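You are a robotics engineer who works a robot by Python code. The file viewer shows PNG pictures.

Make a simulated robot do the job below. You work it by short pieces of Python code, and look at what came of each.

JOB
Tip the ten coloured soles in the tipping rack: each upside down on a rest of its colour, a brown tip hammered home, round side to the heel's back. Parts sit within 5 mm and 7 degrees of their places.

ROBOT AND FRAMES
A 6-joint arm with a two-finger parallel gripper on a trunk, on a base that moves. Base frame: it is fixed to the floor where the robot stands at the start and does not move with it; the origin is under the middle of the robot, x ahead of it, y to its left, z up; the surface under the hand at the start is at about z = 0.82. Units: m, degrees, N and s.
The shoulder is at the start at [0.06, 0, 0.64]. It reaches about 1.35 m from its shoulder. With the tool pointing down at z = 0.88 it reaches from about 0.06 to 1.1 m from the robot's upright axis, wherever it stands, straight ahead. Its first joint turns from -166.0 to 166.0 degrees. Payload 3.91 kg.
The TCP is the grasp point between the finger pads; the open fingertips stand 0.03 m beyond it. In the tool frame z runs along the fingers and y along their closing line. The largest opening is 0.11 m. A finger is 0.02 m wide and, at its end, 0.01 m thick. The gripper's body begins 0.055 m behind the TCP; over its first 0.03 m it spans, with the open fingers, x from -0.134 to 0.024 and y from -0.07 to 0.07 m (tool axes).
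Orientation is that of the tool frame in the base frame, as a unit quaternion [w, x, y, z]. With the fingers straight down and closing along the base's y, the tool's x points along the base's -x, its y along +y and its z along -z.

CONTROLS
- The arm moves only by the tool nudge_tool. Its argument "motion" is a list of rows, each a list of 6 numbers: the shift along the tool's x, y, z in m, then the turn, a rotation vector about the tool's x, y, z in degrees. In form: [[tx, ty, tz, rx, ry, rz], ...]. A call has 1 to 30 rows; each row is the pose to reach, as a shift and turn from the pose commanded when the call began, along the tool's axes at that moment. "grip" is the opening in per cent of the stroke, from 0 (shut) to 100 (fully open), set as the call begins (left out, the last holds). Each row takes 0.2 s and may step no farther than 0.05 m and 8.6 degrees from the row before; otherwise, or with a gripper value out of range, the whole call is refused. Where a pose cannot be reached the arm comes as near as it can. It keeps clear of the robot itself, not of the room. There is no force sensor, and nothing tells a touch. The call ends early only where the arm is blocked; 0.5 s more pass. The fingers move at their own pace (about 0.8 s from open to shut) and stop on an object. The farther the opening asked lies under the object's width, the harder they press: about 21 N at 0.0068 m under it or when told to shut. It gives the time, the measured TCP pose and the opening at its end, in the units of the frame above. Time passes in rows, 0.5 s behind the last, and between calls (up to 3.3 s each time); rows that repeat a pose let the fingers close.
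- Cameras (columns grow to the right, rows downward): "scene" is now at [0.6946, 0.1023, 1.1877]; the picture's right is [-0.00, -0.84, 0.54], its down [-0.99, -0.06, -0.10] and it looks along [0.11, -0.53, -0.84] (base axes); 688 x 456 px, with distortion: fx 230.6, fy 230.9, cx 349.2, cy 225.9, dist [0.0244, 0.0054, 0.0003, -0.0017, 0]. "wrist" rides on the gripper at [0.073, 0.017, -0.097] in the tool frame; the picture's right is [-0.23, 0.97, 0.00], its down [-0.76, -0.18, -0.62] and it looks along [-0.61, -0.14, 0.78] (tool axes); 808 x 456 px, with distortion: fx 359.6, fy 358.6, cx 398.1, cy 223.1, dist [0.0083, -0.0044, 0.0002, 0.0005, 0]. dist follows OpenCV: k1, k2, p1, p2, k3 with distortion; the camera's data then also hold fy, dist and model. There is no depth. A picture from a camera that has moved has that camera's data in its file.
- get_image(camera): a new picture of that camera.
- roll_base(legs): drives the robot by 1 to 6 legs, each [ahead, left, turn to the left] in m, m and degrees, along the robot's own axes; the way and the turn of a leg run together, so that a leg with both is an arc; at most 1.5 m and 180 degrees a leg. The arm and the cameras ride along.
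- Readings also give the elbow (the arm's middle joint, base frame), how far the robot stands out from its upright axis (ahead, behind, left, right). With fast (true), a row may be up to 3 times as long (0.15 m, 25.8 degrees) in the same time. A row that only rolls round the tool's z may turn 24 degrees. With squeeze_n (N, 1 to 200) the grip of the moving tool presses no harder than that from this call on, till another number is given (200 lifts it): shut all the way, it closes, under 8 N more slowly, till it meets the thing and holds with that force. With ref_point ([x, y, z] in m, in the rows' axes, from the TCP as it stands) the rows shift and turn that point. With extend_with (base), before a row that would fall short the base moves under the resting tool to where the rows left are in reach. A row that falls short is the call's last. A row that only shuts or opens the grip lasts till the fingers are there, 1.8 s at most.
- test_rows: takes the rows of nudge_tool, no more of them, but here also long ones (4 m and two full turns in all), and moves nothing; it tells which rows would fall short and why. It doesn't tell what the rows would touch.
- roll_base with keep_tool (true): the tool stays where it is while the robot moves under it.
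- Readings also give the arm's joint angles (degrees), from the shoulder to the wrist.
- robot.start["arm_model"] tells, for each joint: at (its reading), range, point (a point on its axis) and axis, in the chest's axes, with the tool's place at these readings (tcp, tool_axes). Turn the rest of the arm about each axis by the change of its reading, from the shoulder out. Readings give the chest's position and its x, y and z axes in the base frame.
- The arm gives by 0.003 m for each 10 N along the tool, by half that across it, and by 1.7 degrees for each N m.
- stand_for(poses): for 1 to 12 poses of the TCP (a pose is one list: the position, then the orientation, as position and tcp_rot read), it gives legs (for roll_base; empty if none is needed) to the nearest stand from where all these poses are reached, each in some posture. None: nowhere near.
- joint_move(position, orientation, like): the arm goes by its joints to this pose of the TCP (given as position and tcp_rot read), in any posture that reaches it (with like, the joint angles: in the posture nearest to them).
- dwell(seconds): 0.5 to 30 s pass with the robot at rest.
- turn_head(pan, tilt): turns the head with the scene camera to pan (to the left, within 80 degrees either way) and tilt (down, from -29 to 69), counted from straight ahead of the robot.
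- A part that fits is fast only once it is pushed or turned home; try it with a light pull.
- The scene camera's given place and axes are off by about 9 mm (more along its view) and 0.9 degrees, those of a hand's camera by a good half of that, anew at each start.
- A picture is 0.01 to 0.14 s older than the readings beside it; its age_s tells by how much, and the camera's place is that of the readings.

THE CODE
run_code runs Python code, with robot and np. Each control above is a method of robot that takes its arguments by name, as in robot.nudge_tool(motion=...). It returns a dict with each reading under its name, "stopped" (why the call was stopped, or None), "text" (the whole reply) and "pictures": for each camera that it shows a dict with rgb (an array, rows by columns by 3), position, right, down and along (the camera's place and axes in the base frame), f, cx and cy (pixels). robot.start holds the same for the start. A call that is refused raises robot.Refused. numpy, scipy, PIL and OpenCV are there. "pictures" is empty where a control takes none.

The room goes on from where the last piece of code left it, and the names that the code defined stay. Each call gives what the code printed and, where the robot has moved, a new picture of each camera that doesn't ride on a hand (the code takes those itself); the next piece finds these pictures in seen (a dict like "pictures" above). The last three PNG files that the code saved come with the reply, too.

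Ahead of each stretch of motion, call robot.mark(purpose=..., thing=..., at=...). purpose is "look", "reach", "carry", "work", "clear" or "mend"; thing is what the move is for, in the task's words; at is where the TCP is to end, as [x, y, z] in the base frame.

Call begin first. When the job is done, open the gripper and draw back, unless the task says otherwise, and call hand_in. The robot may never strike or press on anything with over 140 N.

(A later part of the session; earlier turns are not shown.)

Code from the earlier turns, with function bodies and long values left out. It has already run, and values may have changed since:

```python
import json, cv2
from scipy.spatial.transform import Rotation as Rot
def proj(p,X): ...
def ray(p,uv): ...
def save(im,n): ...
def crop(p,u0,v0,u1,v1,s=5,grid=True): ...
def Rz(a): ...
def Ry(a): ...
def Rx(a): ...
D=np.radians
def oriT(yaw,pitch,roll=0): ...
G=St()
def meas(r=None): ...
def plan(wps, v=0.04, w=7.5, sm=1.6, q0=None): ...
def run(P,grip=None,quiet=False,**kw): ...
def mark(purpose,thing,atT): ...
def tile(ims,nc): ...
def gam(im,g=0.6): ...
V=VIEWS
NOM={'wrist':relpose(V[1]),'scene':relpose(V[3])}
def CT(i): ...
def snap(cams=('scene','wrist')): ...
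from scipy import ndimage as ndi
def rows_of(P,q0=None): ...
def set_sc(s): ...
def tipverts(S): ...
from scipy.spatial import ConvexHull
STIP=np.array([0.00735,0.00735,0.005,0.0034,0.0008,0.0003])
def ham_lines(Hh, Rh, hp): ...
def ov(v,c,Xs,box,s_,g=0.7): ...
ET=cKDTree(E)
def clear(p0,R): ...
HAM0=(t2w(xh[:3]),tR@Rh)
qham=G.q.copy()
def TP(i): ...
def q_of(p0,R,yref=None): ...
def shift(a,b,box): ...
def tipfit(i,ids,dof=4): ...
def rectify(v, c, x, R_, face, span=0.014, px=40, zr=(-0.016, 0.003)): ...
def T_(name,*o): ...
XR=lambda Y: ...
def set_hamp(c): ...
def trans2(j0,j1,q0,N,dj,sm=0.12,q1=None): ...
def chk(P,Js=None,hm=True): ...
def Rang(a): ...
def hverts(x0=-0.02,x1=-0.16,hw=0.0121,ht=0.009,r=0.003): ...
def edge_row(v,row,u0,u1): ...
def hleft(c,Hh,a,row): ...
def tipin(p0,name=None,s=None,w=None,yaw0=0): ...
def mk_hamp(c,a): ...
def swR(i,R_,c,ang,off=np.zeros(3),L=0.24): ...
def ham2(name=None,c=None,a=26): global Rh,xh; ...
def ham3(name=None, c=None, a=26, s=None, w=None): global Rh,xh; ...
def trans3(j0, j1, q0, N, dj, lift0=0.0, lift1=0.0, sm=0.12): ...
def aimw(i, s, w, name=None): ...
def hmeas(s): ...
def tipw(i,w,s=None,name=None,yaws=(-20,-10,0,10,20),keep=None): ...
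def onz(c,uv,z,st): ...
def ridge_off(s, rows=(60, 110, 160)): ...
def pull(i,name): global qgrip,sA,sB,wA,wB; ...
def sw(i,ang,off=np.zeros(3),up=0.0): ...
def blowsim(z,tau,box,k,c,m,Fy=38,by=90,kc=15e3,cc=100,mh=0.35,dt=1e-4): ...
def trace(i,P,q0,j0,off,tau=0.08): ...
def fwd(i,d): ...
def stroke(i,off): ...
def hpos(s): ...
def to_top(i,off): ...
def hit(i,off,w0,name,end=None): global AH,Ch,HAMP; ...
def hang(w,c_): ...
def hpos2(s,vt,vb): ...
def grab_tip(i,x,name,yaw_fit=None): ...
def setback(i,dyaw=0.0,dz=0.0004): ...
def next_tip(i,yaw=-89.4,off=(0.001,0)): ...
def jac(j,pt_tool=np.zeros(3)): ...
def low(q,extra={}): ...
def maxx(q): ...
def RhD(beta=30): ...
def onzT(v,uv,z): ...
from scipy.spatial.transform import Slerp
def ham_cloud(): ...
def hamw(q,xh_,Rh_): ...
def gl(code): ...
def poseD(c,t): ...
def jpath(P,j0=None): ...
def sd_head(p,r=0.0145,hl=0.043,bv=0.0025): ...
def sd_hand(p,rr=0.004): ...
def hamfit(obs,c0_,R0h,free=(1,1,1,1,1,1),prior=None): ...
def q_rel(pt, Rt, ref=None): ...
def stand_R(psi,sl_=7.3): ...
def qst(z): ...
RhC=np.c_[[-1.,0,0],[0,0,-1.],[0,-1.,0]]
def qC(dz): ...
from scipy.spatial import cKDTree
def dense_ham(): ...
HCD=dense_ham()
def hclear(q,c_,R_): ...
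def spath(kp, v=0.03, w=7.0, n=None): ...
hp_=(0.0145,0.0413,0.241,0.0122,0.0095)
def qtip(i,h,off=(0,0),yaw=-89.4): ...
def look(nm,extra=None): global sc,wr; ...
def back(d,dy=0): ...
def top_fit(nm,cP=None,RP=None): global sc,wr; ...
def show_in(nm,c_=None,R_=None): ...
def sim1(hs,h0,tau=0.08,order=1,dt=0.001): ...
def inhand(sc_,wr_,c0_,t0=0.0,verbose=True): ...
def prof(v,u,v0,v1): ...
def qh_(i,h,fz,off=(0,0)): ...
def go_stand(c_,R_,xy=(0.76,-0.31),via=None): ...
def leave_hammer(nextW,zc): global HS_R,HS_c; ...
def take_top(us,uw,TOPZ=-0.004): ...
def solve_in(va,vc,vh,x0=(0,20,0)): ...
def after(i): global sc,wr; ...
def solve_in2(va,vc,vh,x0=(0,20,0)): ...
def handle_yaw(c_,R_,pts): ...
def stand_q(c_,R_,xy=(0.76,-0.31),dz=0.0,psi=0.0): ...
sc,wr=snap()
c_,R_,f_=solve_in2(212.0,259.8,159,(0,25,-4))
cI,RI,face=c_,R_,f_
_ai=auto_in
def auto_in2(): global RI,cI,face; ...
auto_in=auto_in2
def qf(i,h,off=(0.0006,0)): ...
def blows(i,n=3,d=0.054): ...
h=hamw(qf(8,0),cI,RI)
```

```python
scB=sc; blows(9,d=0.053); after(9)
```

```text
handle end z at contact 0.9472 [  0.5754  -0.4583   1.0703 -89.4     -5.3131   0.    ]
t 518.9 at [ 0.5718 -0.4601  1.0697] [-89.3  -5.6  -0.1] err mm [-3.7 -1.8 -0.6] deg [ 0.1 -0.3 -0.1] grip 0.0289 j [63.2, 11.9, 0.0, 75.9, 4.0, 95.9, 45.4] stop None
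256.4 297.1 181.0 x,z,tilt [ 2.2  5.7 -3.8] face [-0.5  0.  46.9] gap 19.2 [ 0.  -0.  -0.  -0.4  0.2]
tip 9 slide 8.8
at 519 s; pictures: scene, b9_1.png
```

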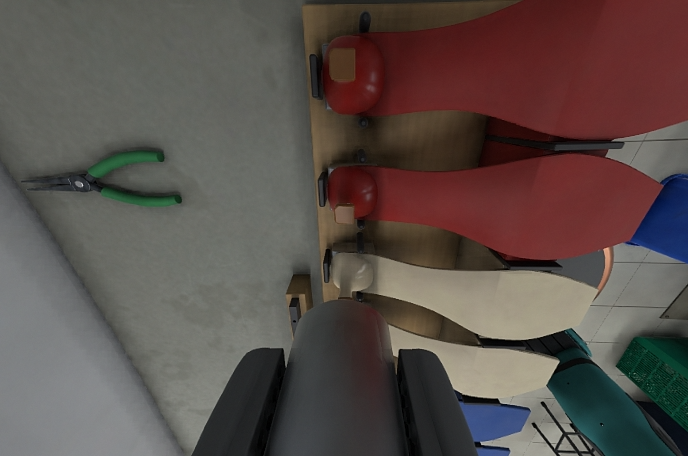

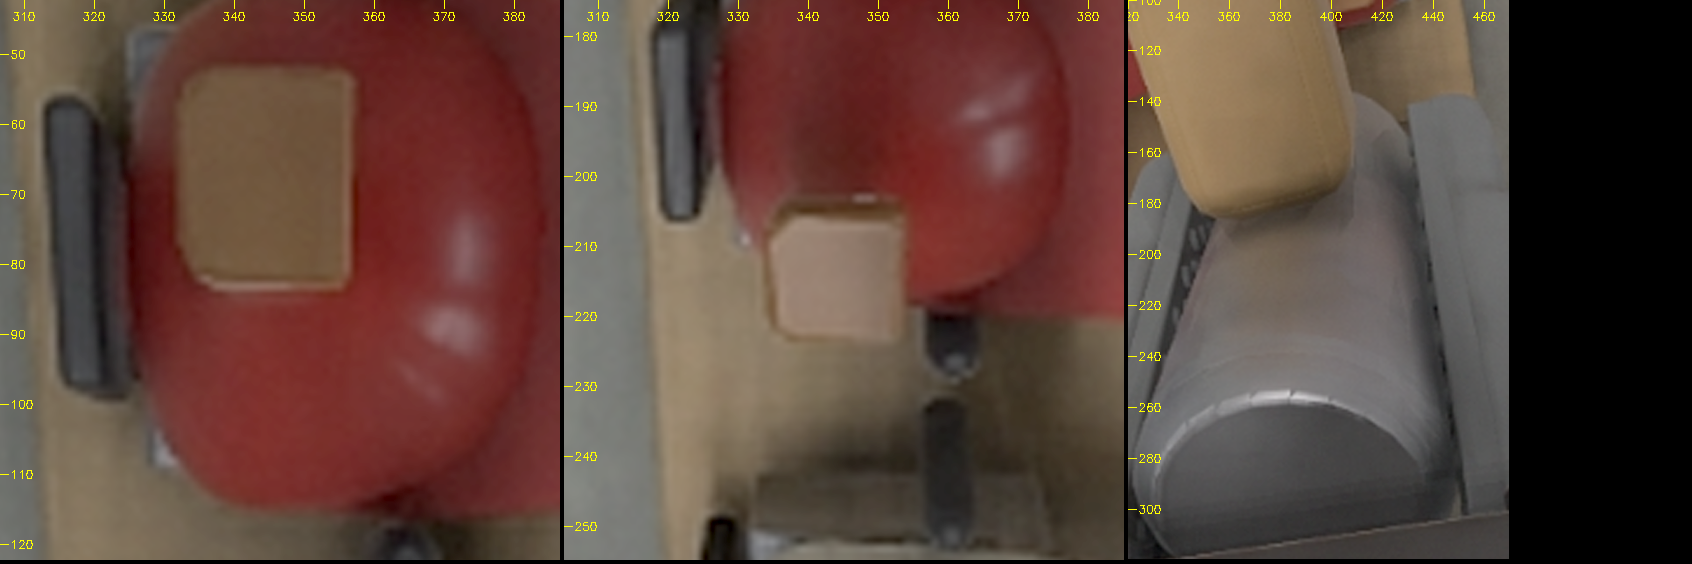

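```python
scB=sc; blows(10,d=0.052); after(10)
```

```text
handle end z at contact 0.9481 [  0.5777  -0.5495   1.0613 -89.4     -3.4013   0.    ]
t 522.1 at [ 0.5742 -0.5447  1.0609] [-89.6  -3.4   0. ] err mm [-3.5  4.8 -0.4] deg [-0.2  0.   0. ] grip 0.0289 j [67.1, 17.9, 0.0, 68.6, 2.3, 95.9, 41.7] stop None
286.9 322.1 196.0 x,z,tilt [ 3.4 -3.1 -2.5] face [ 1.5  0.  38.1] gap 10.4 [ 0.  -0.  -0.  -0.3  0.3]
tip 10 slide 8.8
at 522 s; pictures: scene, b10_1.png
```

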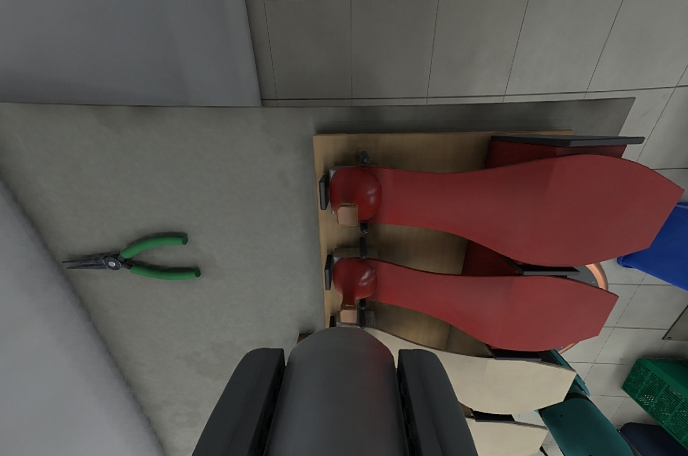

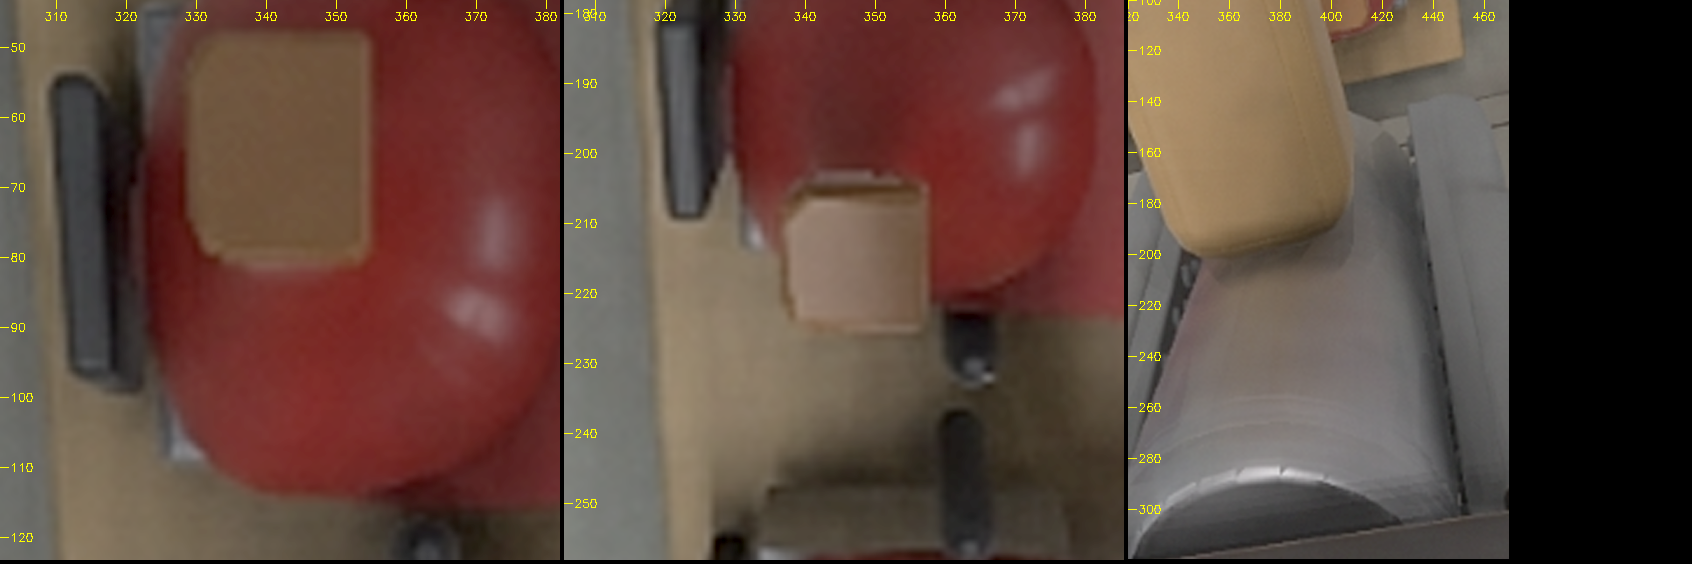

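```python
def rect_tip(v,i,half=0.014,s=12,z=None):
    cs=CT(v); t=TP(i).copy()
    if z is not None: t[2]=z
    n=int(2*half*1e3*s); a=(np.arange(n)-n/2+0.5)/s*1e-3
    X,Y=np.meshgrid(-a,a)   # right=-X, down=+Y
    Pw=np.stack([t[0]+X,t[1]+Y,np.full_like(X,t[2])],-1).reshape(-1,3)
    uv=proj(cs,(Pw-v['tp'])@v['tR']).reshape(n,n,2).astype(np.float32)
    return cv2.remap(v['rgb'],uv[...,0],uv[...,1],cv2.INTER_CUBIC)
aft={}
for v in V[-40:]:
    if v['cam']=='scene' and v['q'][2]>1.05 and abs(v['q'][0]-0.572)<0.01:
        i=int(np.argmin([abs(v['q'][1]-TP(k)[1]) for k in range(1,11)]))+1; aft[i]=v
print({k:v['id'] for k,v in aft.items()})
def tip_yaw(v,i):
    cs=CT(v); Xl=tipverts(STIP); lab=cv2.cvtColor(v['rgb'].astype(np.float32)/255,cv2.COLOR_RGB2LAB); lab=cv2.GaussianBlur(lab,(0,0),0.5)
    def score(x):
        Pw=TP(i)+[x[0]*1e-3,x[1]*1e-3,0]+Xl0@Rz(D(x[2])).T
        uv=proj(cs,(Pw-v['tp'])@v['tR']); h=uv[ConvexHull(uv).vertices]; pts=[];ns=[]
        for k in range(len(h)):
            a,b=h[k],h[(k+1)%len(h)]; L=np.linalg.norm(b-a); m=max(1,int(L*2)); d=(b-a)/L
            for f in (np.arange(m)+0.5)/m: pts.append(a+(b-a)*f); ns.append([d[1]*L/m,-d[0]*L/m])
        pts=np.array(pts); ns=np.array(ns); w=np.linalg.norm(ns,axis=1); ns/=w[:,None]
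        g=lambda p:np.stack([ndi.map_coordinates(lab[...,c],[p[:,1],p[:,0]],order=1) for c in range(3)],1)
        return (np.sqrt(np.linalg.norm((g(pts+0.7*ns)-g(pts-0.7*ns))*[0.7,1,1],axis=1))*w).sum()/w.sum()
    from scipy.optimize import minimize
    best=max(((score([x,y,0.6]),x,y) for x in np.arange(-4,4.1,0.7) for y in np.arange(-4,4.1,0.7)))
    o=minimize(lambda x:-score(x),[best[1],best[2],0.6],method='Nelder-Mead',options=dict(xatol=0.03,fatol=1e-4,initial_simplex=np.array([best[1],best[2],0.6])+np.r_[[[0,0,0]],np.diag([0.5,0.5,3])]))
    return o.x,-o.fun
Xl=tipverts(STIP); print(np.round(Xl*1e3,1))
```

```text
{1: 494, 2: 496, 3: 498, 4: 500, 5: 502, 6: 510, 7: 512, 8: 514, 9: 516, 10: 518}
[[ 7.   3.6  0. ]
 [ 6.   6.   0. ]
 [ 3.6  7.   0. ]
 [-6.2  7.   0. ]
 [-7.   6.2  0. ]
 [-7.  -6.2  0. ]
 [-6.2 -7.   0. ]
 [ 3.6 -7.   0. ]
 [ 6.  -6.   0. ]
 [ 7.  -3.6  0. ]
 [ 7.4  4.  -0.3]
 [ 6.3  6.3 -0.3]
 [ 4.   7.4 -0.3]
 [-6.6  7.4 -0.3]
 [-7.4  6.6 -0.3]
 [-7.4 -6.6 -0.3]
 [-6.6 -7.4 -0.3]
 [ 4.  -7.4 -0.3]
 [ 6.3 -6.3 -0.3]
 [ 7.4 -4.  -0.3]
 [ 7.4  4.  -5. ]
 [ 6.3  6.3 -5. ]
 [ 4.   7.4 -5. ]
 [-6.6  7.4 -5. ]
 [-7.4  6.6 -5. ]
 [-7.4 -6.6 -5. ]
 [-6.6 -7.4 -5. ]
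 [ 4.  -7.4 -5. ]
 [ 6.3 -6.3 -5. ]
 [ 7.4 -4.  -5. ]]
at 522 s; pictures: none, as the robot has not moved
```

```python
Xl0=Xl
ims=[]
for i in range(1,11):
    v=aft[i]; x,s_=tip_yaw(v,i); print(i,np.round(x,1),round(s_,2))
    im=np.ascontiguousarray(gam(rect_tip(v,i,half=0.016,s=11),0.7)); n=im.shape[0]
    Pw=np.array([x[0]*1e-3,x[1]*1e-3,0])+Xl0[10:20]@Rz(D(0.6)).T
    pp=np.c_[n/2-Pw[:,0]*11e3,n/2+Pw[:,1]*11e3]
    cv2.polylines(im,[np.int32(pp*16)],True,(0,255,0),1,cv2.LINE_AA,4); cv2.putText(im,str(i),(5,20),0,0.7,(255,255,0),2); ims.append(im)
save(tile(ims,5),'n50.png')
```

```text
1 [ 1.3  0.7 -0.4] 2.67
2 [ 1.1  0.2 -2.4] 2.67
3 [ 1.7 -2.1 -1.2] 2.95
4 [ 0.7 -0.5 -0.1] 3.13
5 [0.1 1.4 0.5] 3.27
6 [-0.2 -1.2  0.7] 3.51
7 [-0.7 -1.8  0.8] 2.91
8 [-0.7  1.3 -2.8] 2.79
9 [0.1 0.6 0.9] 2.54
10 [-1.8 -1.9  0.4] 2.51
at 522 s; pictures: n50.png
```

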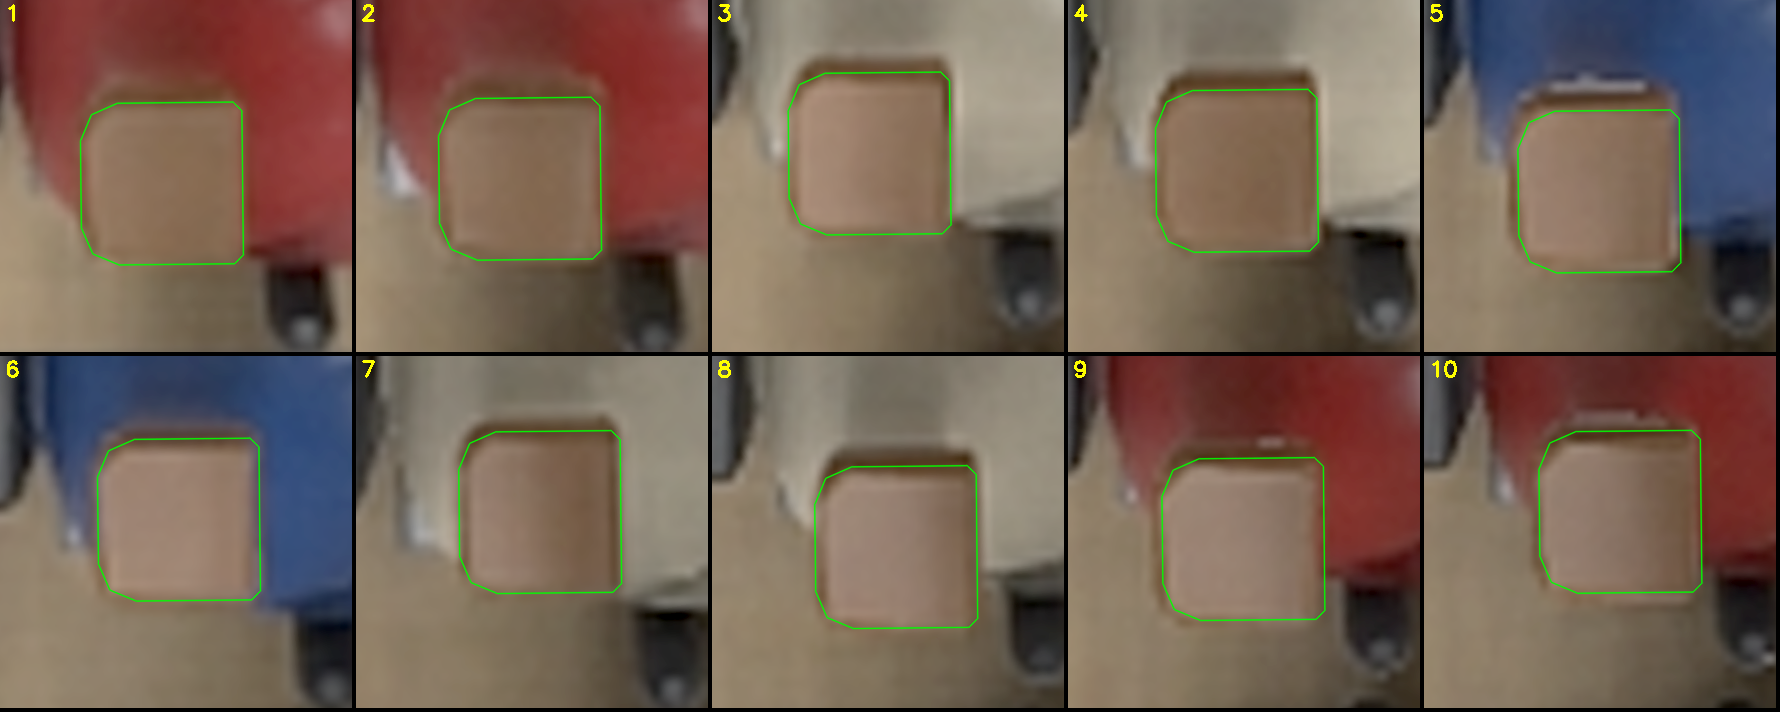

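```python
def cpt(v,Pw): return proj(CT(v),(np.asarray(Pw)-v['tp'])@v['tR'])
def wray(v,uv):
    cs=CT(v); return v['tp']+v['tR']@cs['position'], v['tR']@ray(cs,uv).reshape(-1,3)[0]
def wtri(obs):
    A=np.zeros((3,3)); b=np.zeros(3)
    for v,uv in obs:
        p,d=wray(v,uv); M_=np.eye(3)-np.outer(d,d); A+=M_; b+=M_@p
    X_=np.linalg.solve(A,b); return np.round(X_,4),[np.round(cpt(v,X_)-uv,1).tolist() for v,uv in obs]
save(tile([gam(crop(aft[k],300,130,688,370,2.45),0.75) for k in (1,2,3,4)],2),'n51.png')
print([k for k in ('NOM','SP','SOL','OBS','HF','HT') if k in globals()], NOM if not isinstance(NOM,dict) else list(NOM.items())[:3])
```

```text
['NOM', 'SP', 'SOL', 'OBS', 'HF', 'HT'] [('wrist', (array([ 0.0719,  0.0174, -0.0973]), array([[-0.2277, -0.7616, -0.6068],
       [ 0.9737, -0.1769, -0.1433],
       [ 0.0017, -0.6235,  0.7819]]))), ('scene', (array([-0.0733,  0.0015, -0.0243]), array([[-0.    ,  0.9391,  0.3436],
       [-1.    , -0.0002,  0.0005],
       [ 0.0005, -0.3436,  0.9391]])))]
at 522 s; pictures: n51.png
```

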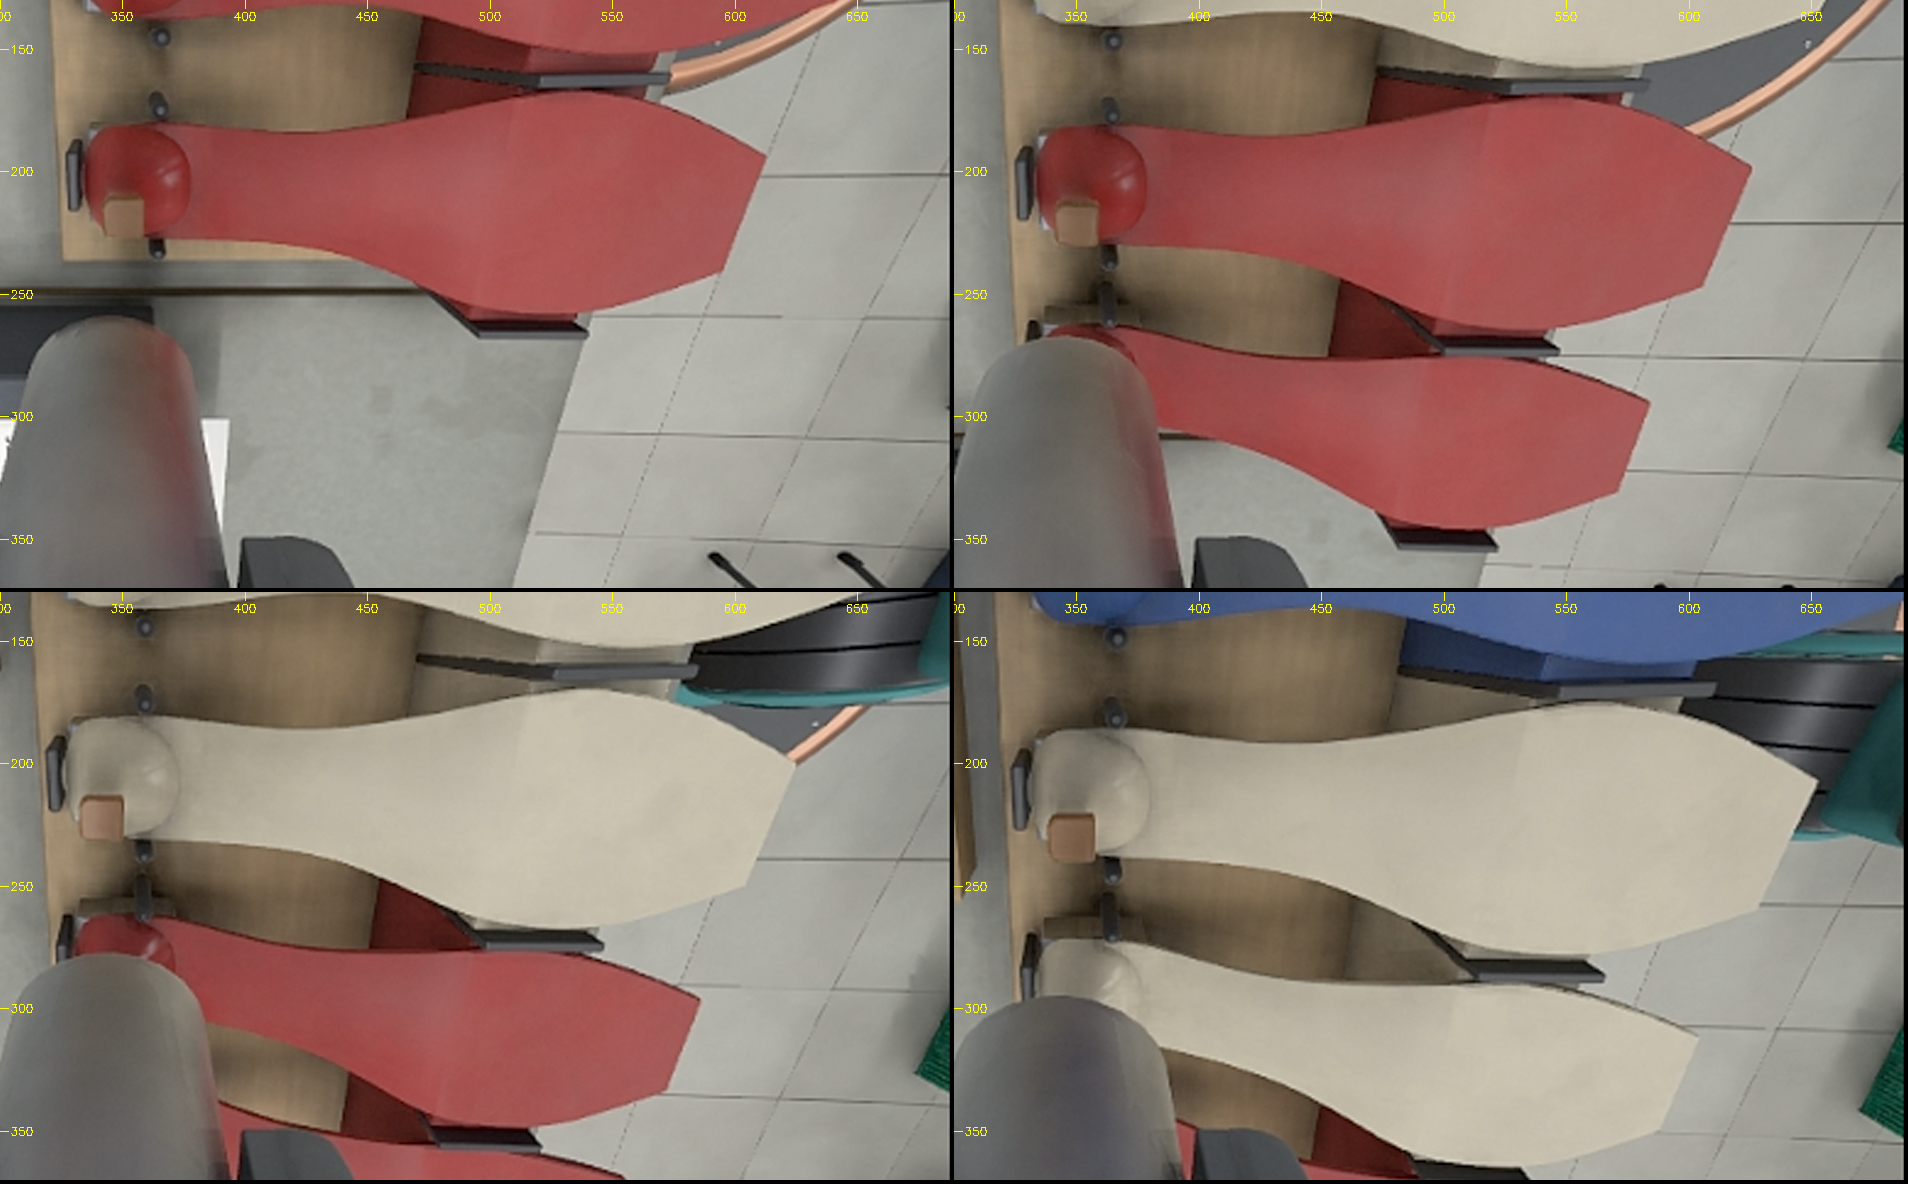

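```python
save(tile([gam(crop(aft[k],300,130,688,300,2.45),0.75) for k in (5,6,7,8,9,10)],2),'n52.png')
print(HAM0); print(qham)
for k in ('Ch','AH','Rh','R0_','HL'): print(k,globals()[k])
```

```text
(array([ 0.8999, -0.5503,  0.834 ]), array([[ 0.9998, -0.0086, -0.0175],
       [ 0.0086,  1.    , -0.0002],
       [ 0.0175,  0.0001,  0.9998]]))
[ 0.8498 -0.551   0.854   0.8    30.      0.    ]
Ch [-0.047   0.0001  0.0274]
AH 28.0
Rh [[ 0.    -0.866  0.5  ]
 [-1.    -0.     0.   ]
 [ 0.    -0.5   -0.866]]
R0_ [[-0.  1.  0.]
 [ 1.  0.  0.]
 [ 0.  0. -1.]]
HL 0.043
at 522 s; pictures: n52.png
```

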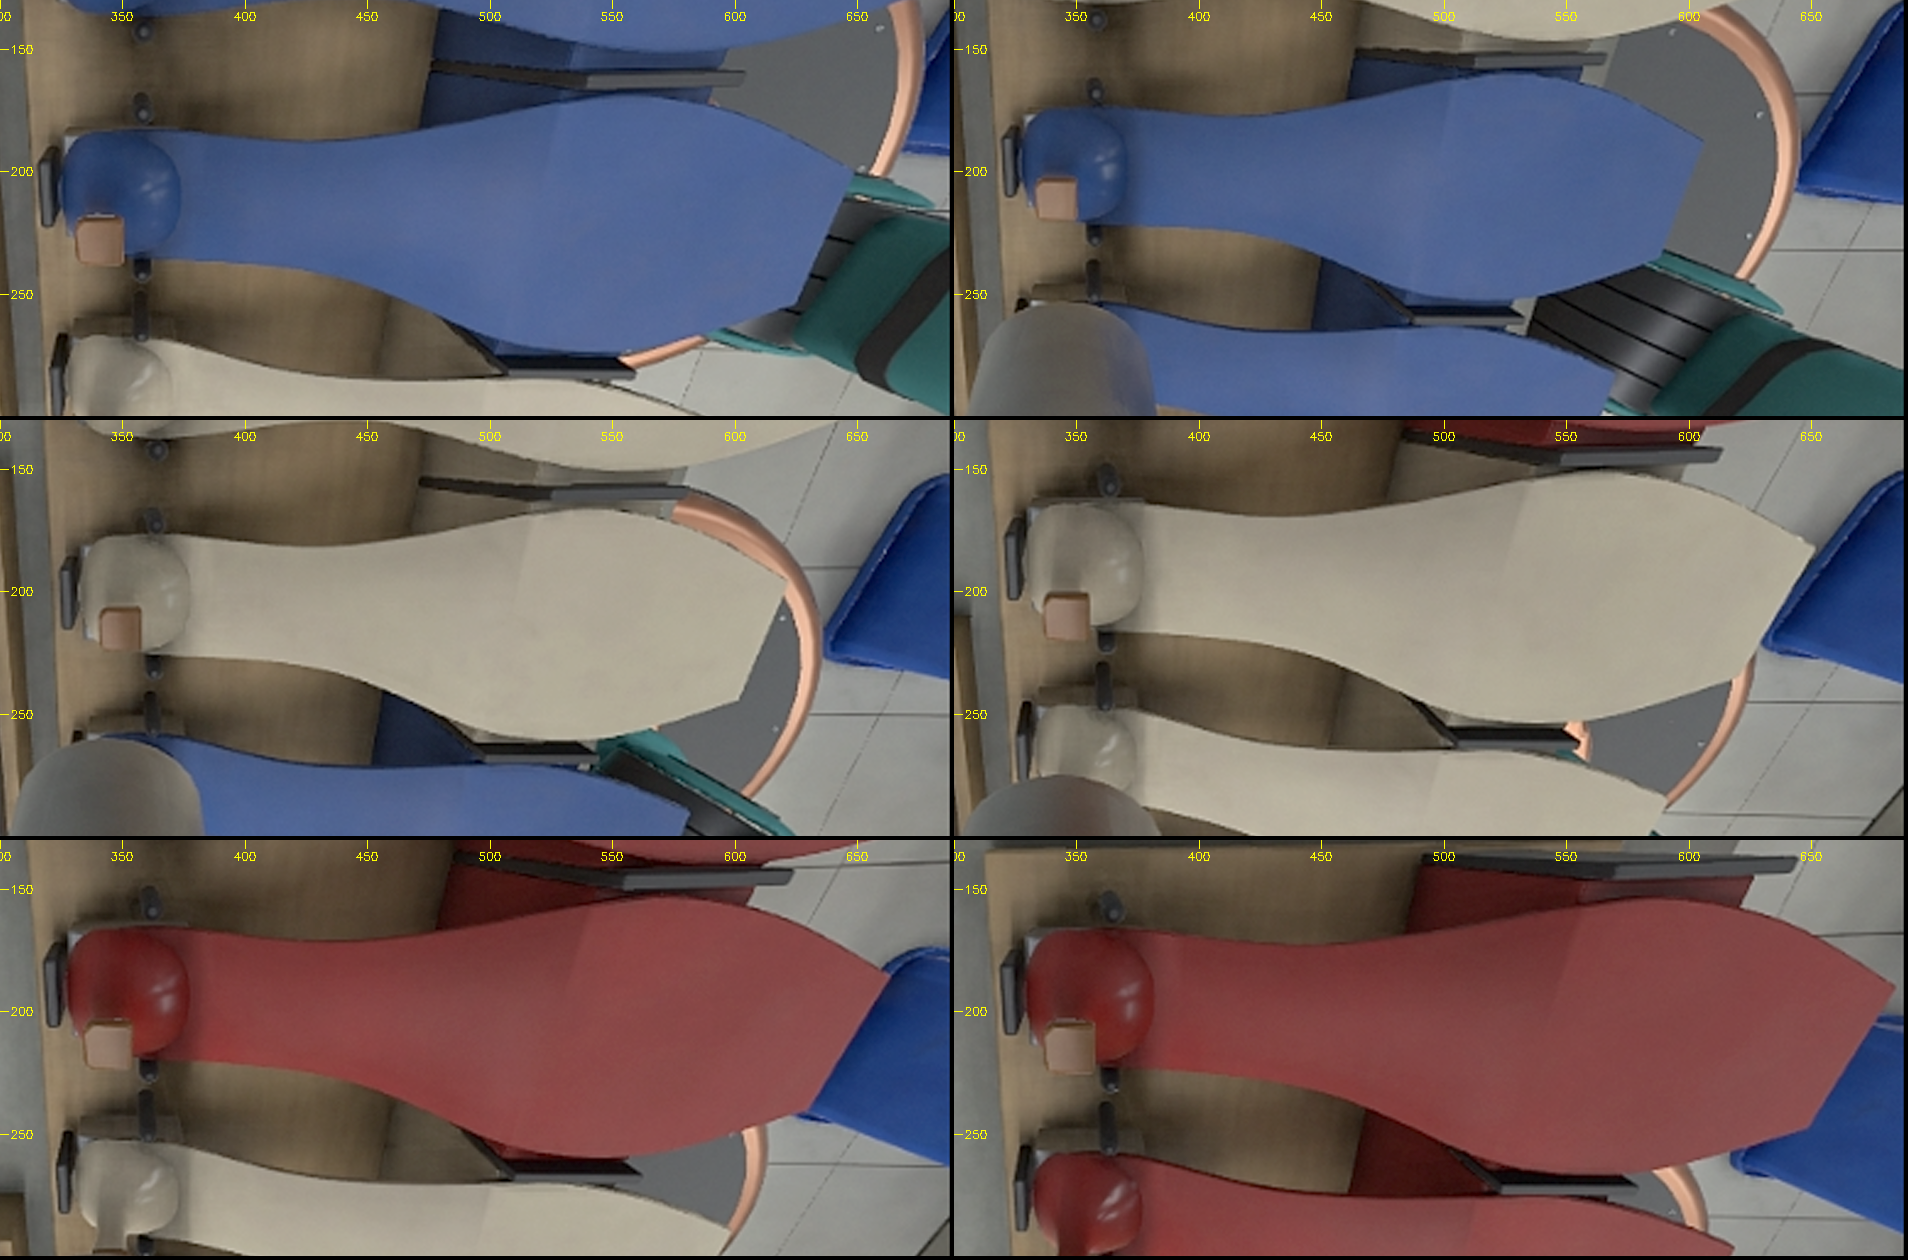

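```python
save(gam(crop(wr,220,0,460,220,4.5),0.7),'n53.png')
g=wr['rgb'].astype(float)
for v_ in (5,60,120):
    S=g[v_,200:440,0]-g[v_,200:440,2]; print(v_,np.round(S[::6]).astype(int).tolist())
```

```text
5 [79, 79, 78, 80, 80, 80, 81, 79, 81, 81, 81, 71, 81, 82, 79, 76, 76, 76, 74, 75, 75, 73, 72, 71, 74, 73, 68, 59, 45, 28, 31, 34, 39, 43, 46, 50, 55, 55, 59, 47]
60 [43, 43, 17, 10, 13, 24, 15, 24, 30, 33, 37, 39, 42, 44, 48, 78, 81, 82, 78, 79, 78, 77, 75, 74, 73, 71, 72, 70, 67, 63, 45, 73, 90, 94, 89, 83, 73, 25, 4, 17]
120 [80, 80, 77, 78, 75, 76, 77, 78, 79, 78, 77, 77, 80, 79, 80, 78, 78, 77, 75, 78, 75, 75, 73, 73, 73, 70, 67, 67, 64, 63, 64, 60, 55, 40, 29, 31, 35, 43, 46, 50]
at 522 s; pictures: n53.png
```

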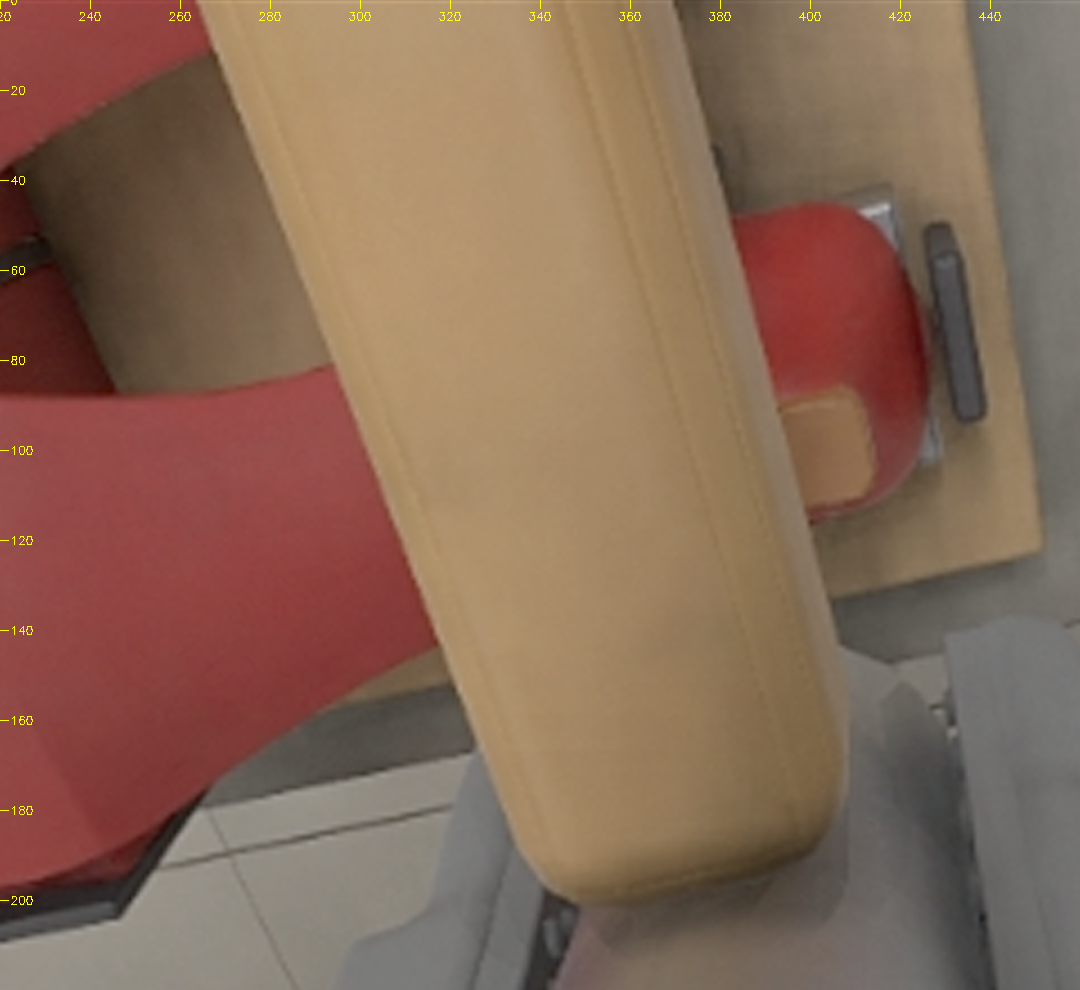

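```python
RI=handle_yaw(cI,RI,[(263.5,0),(301.5,100),(370,0),(395,100)])
TZ=0.8190
HCx=np.r_[np.array([[r_*np.cos(a),l,r_*np.sin(a)] for a in np.linspace(0,2*np.pi,48,endpoint=False) for r_,l in ((0.012,-0.0413),(0.0145,-0.0388),(0.0145,0.0388))])]
HEx=np.array([[-0.2525,a*0.0112,b*0.0085] for a in (-1,1) for b in (-1,1)])
def lay_pose(phi,psi=0.0):
    # hammer rolled by phi toward +X about its handle, head and handle end on the table
    best=None
    for sg in np.arange(0,9,0.05):
        R_=Rz(-D(psi))@Rx(-D(sg))@Ry(D(phi))@stand_R(0,0)
        dz=abs((HCx@R_.T)[:,2].min()-(HEx@R_.T)[:,2].min()+0.001)
        if best is None or dz<best[0]: best=(dz,sg,R_)
    R_=best[2]; return R_,TZ-(HCx@R_.T)[:,2].min(),best[1]
def lay_traj(c0_,phis,pit,psi=0.0,S=0.031,ZP=0.020):
    out=[]; 
    for phi,pt_ in zip(phis,pit):
        R_,zc,sg=lay_pose(phi,psi); f=D(phi)
        dx=0.0125-0.0125*np.cos(f)+0.0405*np.sin(f)
        R00,_,sg0=lay_pose(0,psi)
        c=np.array([c0_[0],c0_[1],0])+Rz(-D(psi))@np.array([dx,0.0413*(np.sin(D(sg))*np.cos(f)-np.sin(D(sg0))),zc])
        Rt_=Rz(-D(psi))@Rx(-D(sg))@oriT(0,pt_,0)
        out.append((q_of(c+R_[:,1]*S-Rt_[:,2]*ZP,Rt_,0),c,R_))
    return out
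xy=(0.705,-0.335)
phis=np.array([0,4,10,17,25,34,44,54,64,73,81,87,90.]); pit=np.maximum(24-phis*0.9,2.0); pit[5:]=2; pit[4]=3.5
LT=lay_traj(xy,phis,pit)
for (q,c,R_),ph in zip(LT,phis):
    Rq=oriT(*q[3:]); xm=(q[:3]+np.array([[-0.134,y_,z_] for y_ in(-0.04,0.04) for z_ in (-0.11,-0.008)])@Rq.T)[:,0].max()
    print(ph,np.round(q,4),np.round(c,4),low(q)['fing'],round(xm,3),min(clear(q[:3],Rq).items(),key=lambda t:t[1]))
```

```text
handle yaw -1.5 [0.1 0.7 0.6 0.4]
0.0 [ 0.6969 -0.3291  0.9104  3.0617 23.8154 -7.5458] [ 0.705  -0.335   0.8614] 0.876 0.816 ('wcam', np.float64(0.013580950779242382))
4.0 [ 0.703  -0.3292  0.9109  2.5213 20.2502 -7.2503] [ 0.7079 -0.3351  0.8616] 0.876 0.826 ('wcam', np.float64(0.02168794479381135))
10.0 [ 0.7124 -0.3294  0.9114  1.7906 14.8952 -6.9341] [ 0.7122 -0.3352  0.8619] 0.877 0.84 ('wcam', np.float64(0.035198515912145754))
17.0 [ 0.7234 -0.3298  0.9111  1.      8.6428 -6.6256] [ 0.7174 -0.3355  0.862 ] 0.877 0.855 ('wcam', np.float64(0.053799304538921275))
25.0 [ 0.7352 -0.3306  0.9092  0.3845  3.4788 -6.3117] [ 0.7233 -0.3359  0.8614] 0.876 0.868 ('wcam', np.float64(0.07096131950994605))
34.0 [ 0.7464 -0.3317  0.9053  0.2057  1.9894 -5.9036] [ 0.7298 -0.3364  0.8598] 0.872 0.88 ('head', np.float64(0.06897718182406883))
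44.0 [ 0.7575 -0.3334  0.8991  0.1831  1.9916 -5.2532] [ 0.7366 -0.3372  0.857 ] 0.866 0.891 ('head', np.float64(0.057927039918132285))
54.0 [ 0.7673 -0.335   0.8916  0.1587  1.9937 -4.5528] [ 0.7429 -0.338   0.8535] 0.859 0.901 ('head', np.float64(0.04835527152264751))
64.0 [ 0.7756 -0.3366  0.8825  0.1309  1.9957 -3.7523] [ 0.7484 -0.3388  0.849 ] 0.85 0.909 ('head', np.float64(0.03992930334801623))
73.0 [ 0.7815 -0.3379  0.8732  0.1012  1.9974 -2.9018] [ 0.7526 -0.3394  0.8442] 0.841 0.915 ('head', np.float64(0.034238809094423235))
81.0 [ 0.7855 -0.3388  0.8642  0.0733  1.9987 -2.1013] [ 0.7555 -0.3397  0.8394] 0.833 0.919 ('head', np.float64(0.029913466614147434))
87.0 [ 0.7875 -0.3394  0.8571  0.0506  1.9994 -1.4509] [ 0.7573 -0.3399  0.8355] 0.826 0.921 ('head', np.float64(0.02832790774152512))
90.0 [ 0.7883 -0.3396  0.8535  0.0402  1.9996 -1.1507] [ 0.758  -0.34    0.8335] 0.823 0.922 ('head', np.float64(0.027453334568917777))
at 522 s; pictures: none, as the robot has not moved
```

```python
PSI=0.0
q1=stand_q(cI,RI,xy,0,PSI); q2=stand_q(cI,RI,xy,0.012,PSI); q3=stand_q(cI,RI,(xy[0]-0.002,xy[1]-0.01),0.075,PSI)
m=np.r_[0.665,-0.42,1.02,(G.q[3:]+q3[3:])/2]
P=np.r_[plan([m,q3,q2],v=0.038,w=5),[(q1*0.65+q2*0.35),q1,q1]]
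hc_=[round(1e3*ET.query(hamw(q,cI,RI))[0].min()) for q in P]; gc_=[round(1e3*min(clear(q[:3],oriT(*q[3:])).values())) for q in P]
print(q1,hc_,gc_); assert min(hc_)>25 and min(gc_)>20
mark('carry','hammer',q1[:3]); run(P)
look('n54.png')
```

```text
[  0.7049  -0.3386   0.8583 -91.5045   4.4514   0.1168] [98, 92, 85, 83, 89, 91, 70, 53, 47, 46, 46, 46, 46, 46] [107, 100, 92, 86, 86, 83, 79, 50, 32, 32, 32, 32, 32, 32]
t 525.3 at [ 0.7036 -0.3376  0.8594] [-91.6   4.1   0.2] err mm [-1.4  0.9  1.1] deg [-0.1 -0.4  0.1] grip 0.0289 j [46.9, 14.7, 0.0, 94.3, -3.7, 68.8, 64.8] stop None
at 525 s; pictures: scene, n54.png
```

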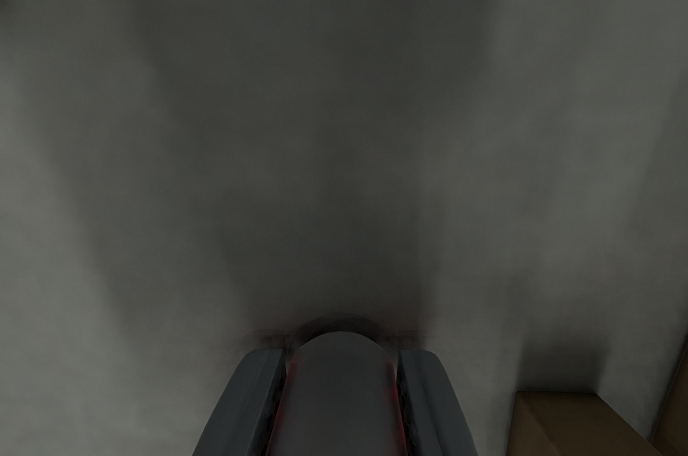

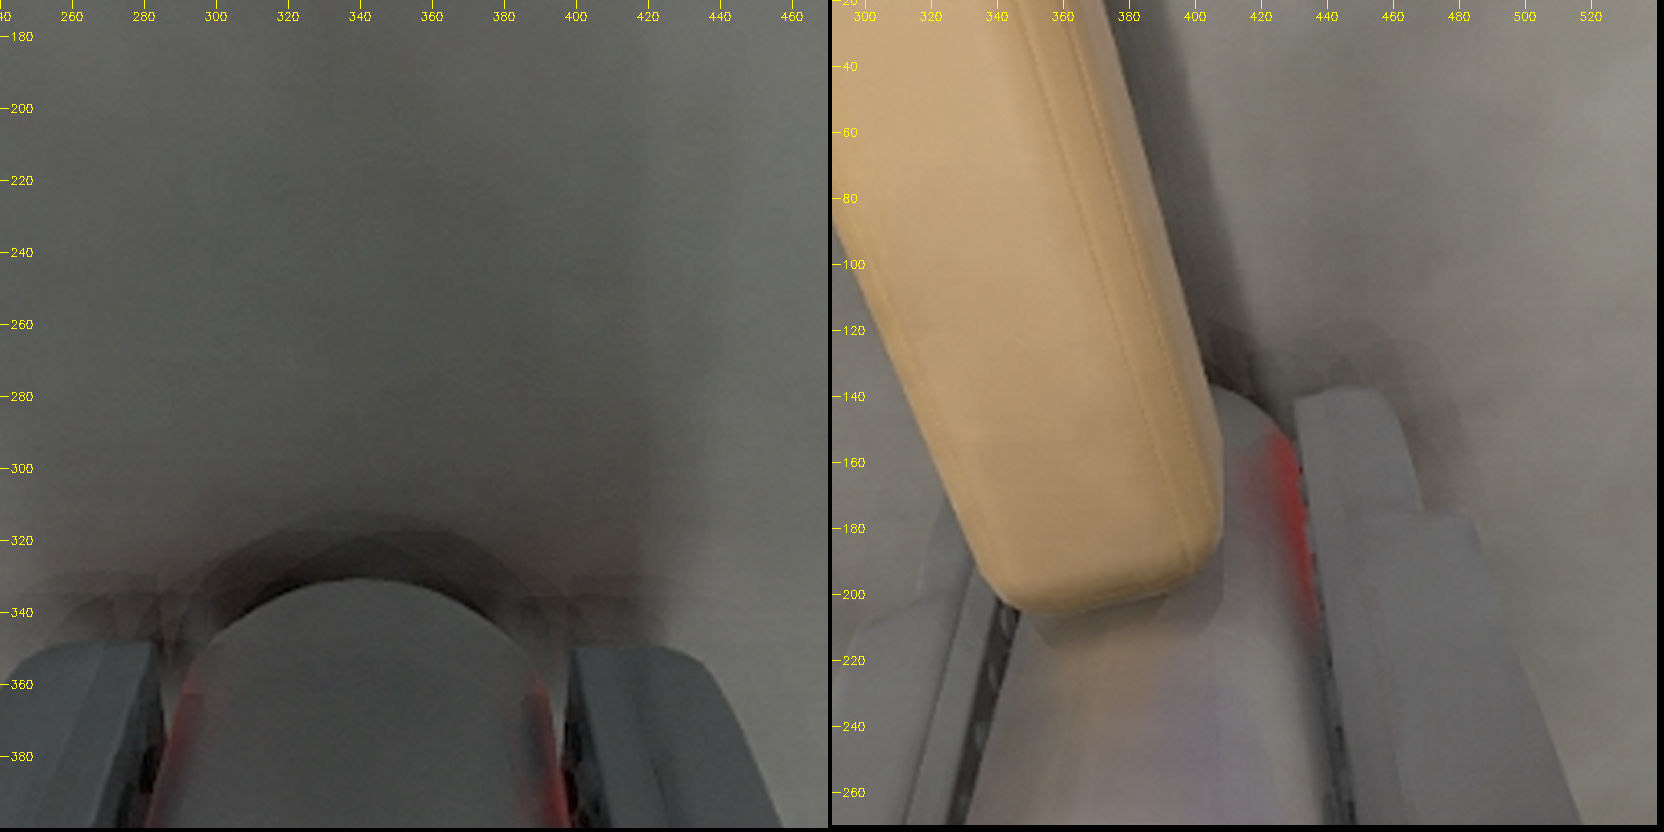

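```python
pm,Rm=meas()
HS_c=pm+Rm@(cI+[0.0008,0,0]); HS_c[2]=0.8614; HS_R=stand_R(0.0,7.2); print(HS_c)
pit=np.maximum(21-phis*0.85,2.0)
LT=lay_traj(HS_c[:2],phis,pit)
qp=LT[0][0]; Rp=oriT(*qp[3:]); Ra=oriT(*G.q[3:]); ax=HS_R[:,1]
sl3=Slerp([0,1],Rot.from_matrix([Ra,Rp]))
def kp_(s_,t):
    R_=sl3(t).as_matrix(); return (HS_c+ax*s_-R_[:,2]*0.020+[0.0008,0,0],R_)
kp=[(G.q[:3].copy(),Ra),kp_(0.022,0.02),kp_(0.040,0.14),kp_(0.042,0.35),kp_(0.042,0.55),kp_(0.041,0.75),kp_(0.037,0.9),kp_(0.031,1.0)]
P=spath(kp,v=0.02,w=7.6); Js=jpath(P); chk(P,Js,hm=False)
FB=np.array([[x_,sg_*y_,z_] for x_ in np.linspace(-0.01,0.01,5) for y_ in (0.024,0.029,0.034) for sg_ in (-1,1) for z_ in np.linspace(-0.055,0.03,30)])
T_=cKDTree(HS_c+HCD@HS_R.T)
print([round(1e3*T_.query(q[:3]+FB@oriT(*q[3:]).T)[0].min(),1) for q in P])
print(robot.test_rows(motion=rows_of(P))['text'][:200])
```

```text
[ 0.7037 -0.3333  0.8614]
[  0.705  -0.337   0.868 -91.117   4.53    0.15 ] fing 32 step 10 0.4 [47. 15.  0. 93. -4. 70. 65.]
[  0.705  -0.332   0.887 -90.355   4.685   0.213] fing 32 step 19 0.8 [46. 14.  0. 92. -4. 71. 64.]
[  0.704  -0.329   0.903 -87.901   5.191   0.403] fing 31 step 17 2.5 [46. 14.  0. 91. -5. 72. 62.]
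[  0.704  -0.327   0.916 -81.772   6.484   0.782] fing 32 step 12 6.3 [46. 13.  0. 91. -5. 72. 56.]
[  0.703  -0.326   0.921 -74.682   8.018   1.044] fing 33 step 6 7.3 [46. 12.  0. 92. -6. 70. 50.]
[  0.703  -0.325   0.922 -67.57    9.572   1.113] fing 34 step 1 7.3 [46. 11.  0. 93. -6. 68. 43.]
[  0.702  -0.325   0.922 -60.424  11.122   0.986] fing 35 step 1 7.3 [46. 11.  0. 94. -6. 66. 36.]
[  0.702  -0.325   0.923 -53.234  12.645   0.662] fing 37 step 1 7.3 [46. 10. -0. 95. -6. 64. 28.]
[  0.701  -0.325   0.922 -45.99   14.116   0.141] fing 39 step 1 7.3 [46.  9. -0. 96. -5. 62. 21.]
[  0.7    -0.325   0.922 -38.685  15.511  -0.571] fing 42 step 1 7.3 [46.  9. -0. 96. -4. 60. 13.]
[  0.7    -0.325   0.922 -31.313  16.806  -1.467] fing 46 step 1 7.3 [46.  8. -0. 97. -3. 58.  5.]
[  0.699  -0.325   0.921 -23.87   17.98   -2.537] wcam 43 step 1 7.3 [47.  8. -0. 98. -2. 56. -3.]
[  0.699  -0.325   0.919 -16.357  19.011  -3.765] wcam 37 step 2 7.3 [ 47.   7.  -0.  99.   0.  54. -11.]
[ 0.698 -0.326  0.917 -8.779 19.88  -5.133] wcam 31 step 3 7.3 [ 48.   7.  -0. 100.   2.  53. -20.]
[ 0.698 -0.327  0.913 -1.143 20.57  -6.618] wcam 23 step 4 7.3 [ 48.   7.  -0. 100.   5.  51. -29.]
[ 0.697 -0.327  0.911  2.64  20.841 -7.386] wcam 20 step 2 3.6 [ 49.   7.  -0. 101.   6.  51. -34.]
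[np.float64(8.3), np.float64(8.6), np.float64(8.7), np.float64(8.6), np.float64(8.4), np.float64(8.2), np.float64(8.1), np.float64(8.2), np.float64(8.2), np.float64(8.2), np.float64(8.3), np.float64(8.6), np.float64(8.7), np.float64(8.9), np.float64(8.9), np.float64(6.3)]
every row is in reach
at 525 s; pictures: scene
```

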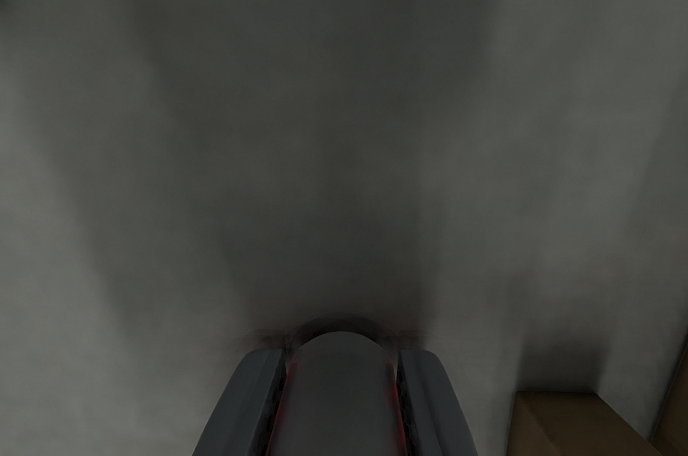

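```python
mark('reach','hammer',P[-1][:3])
run(np.r_[[G.q,G.q],P,[P[-1]]],grip=0.048)
sc,wr=snap(); set_sc(sc); pm,Rm=meas()
cP,RP=Rm.T@(HS_c-pm),Rm.T@HS_R
L=ham_lines(cP,RP,hp_)
save(tile([ov(wr,CT(wr),L,(280,0,620,280),2.8),ov(sc,CT(sc),L,(180,230,470,456),3.3)],2),'n55.png')
```

```text
t 529.6 at [ 0.6961 -0.3261  0.9113] [ 2.6 20.8 -7. ] err mm [-1.2  1.   0.6] deg [-0.1 -0.   0.4] grip 0.0479 j [48.9, 6.4, 0.0, 101.0, 6.4, 51.2, -34.3] stop None
at 530 s; pictures: scene, n55.png
```

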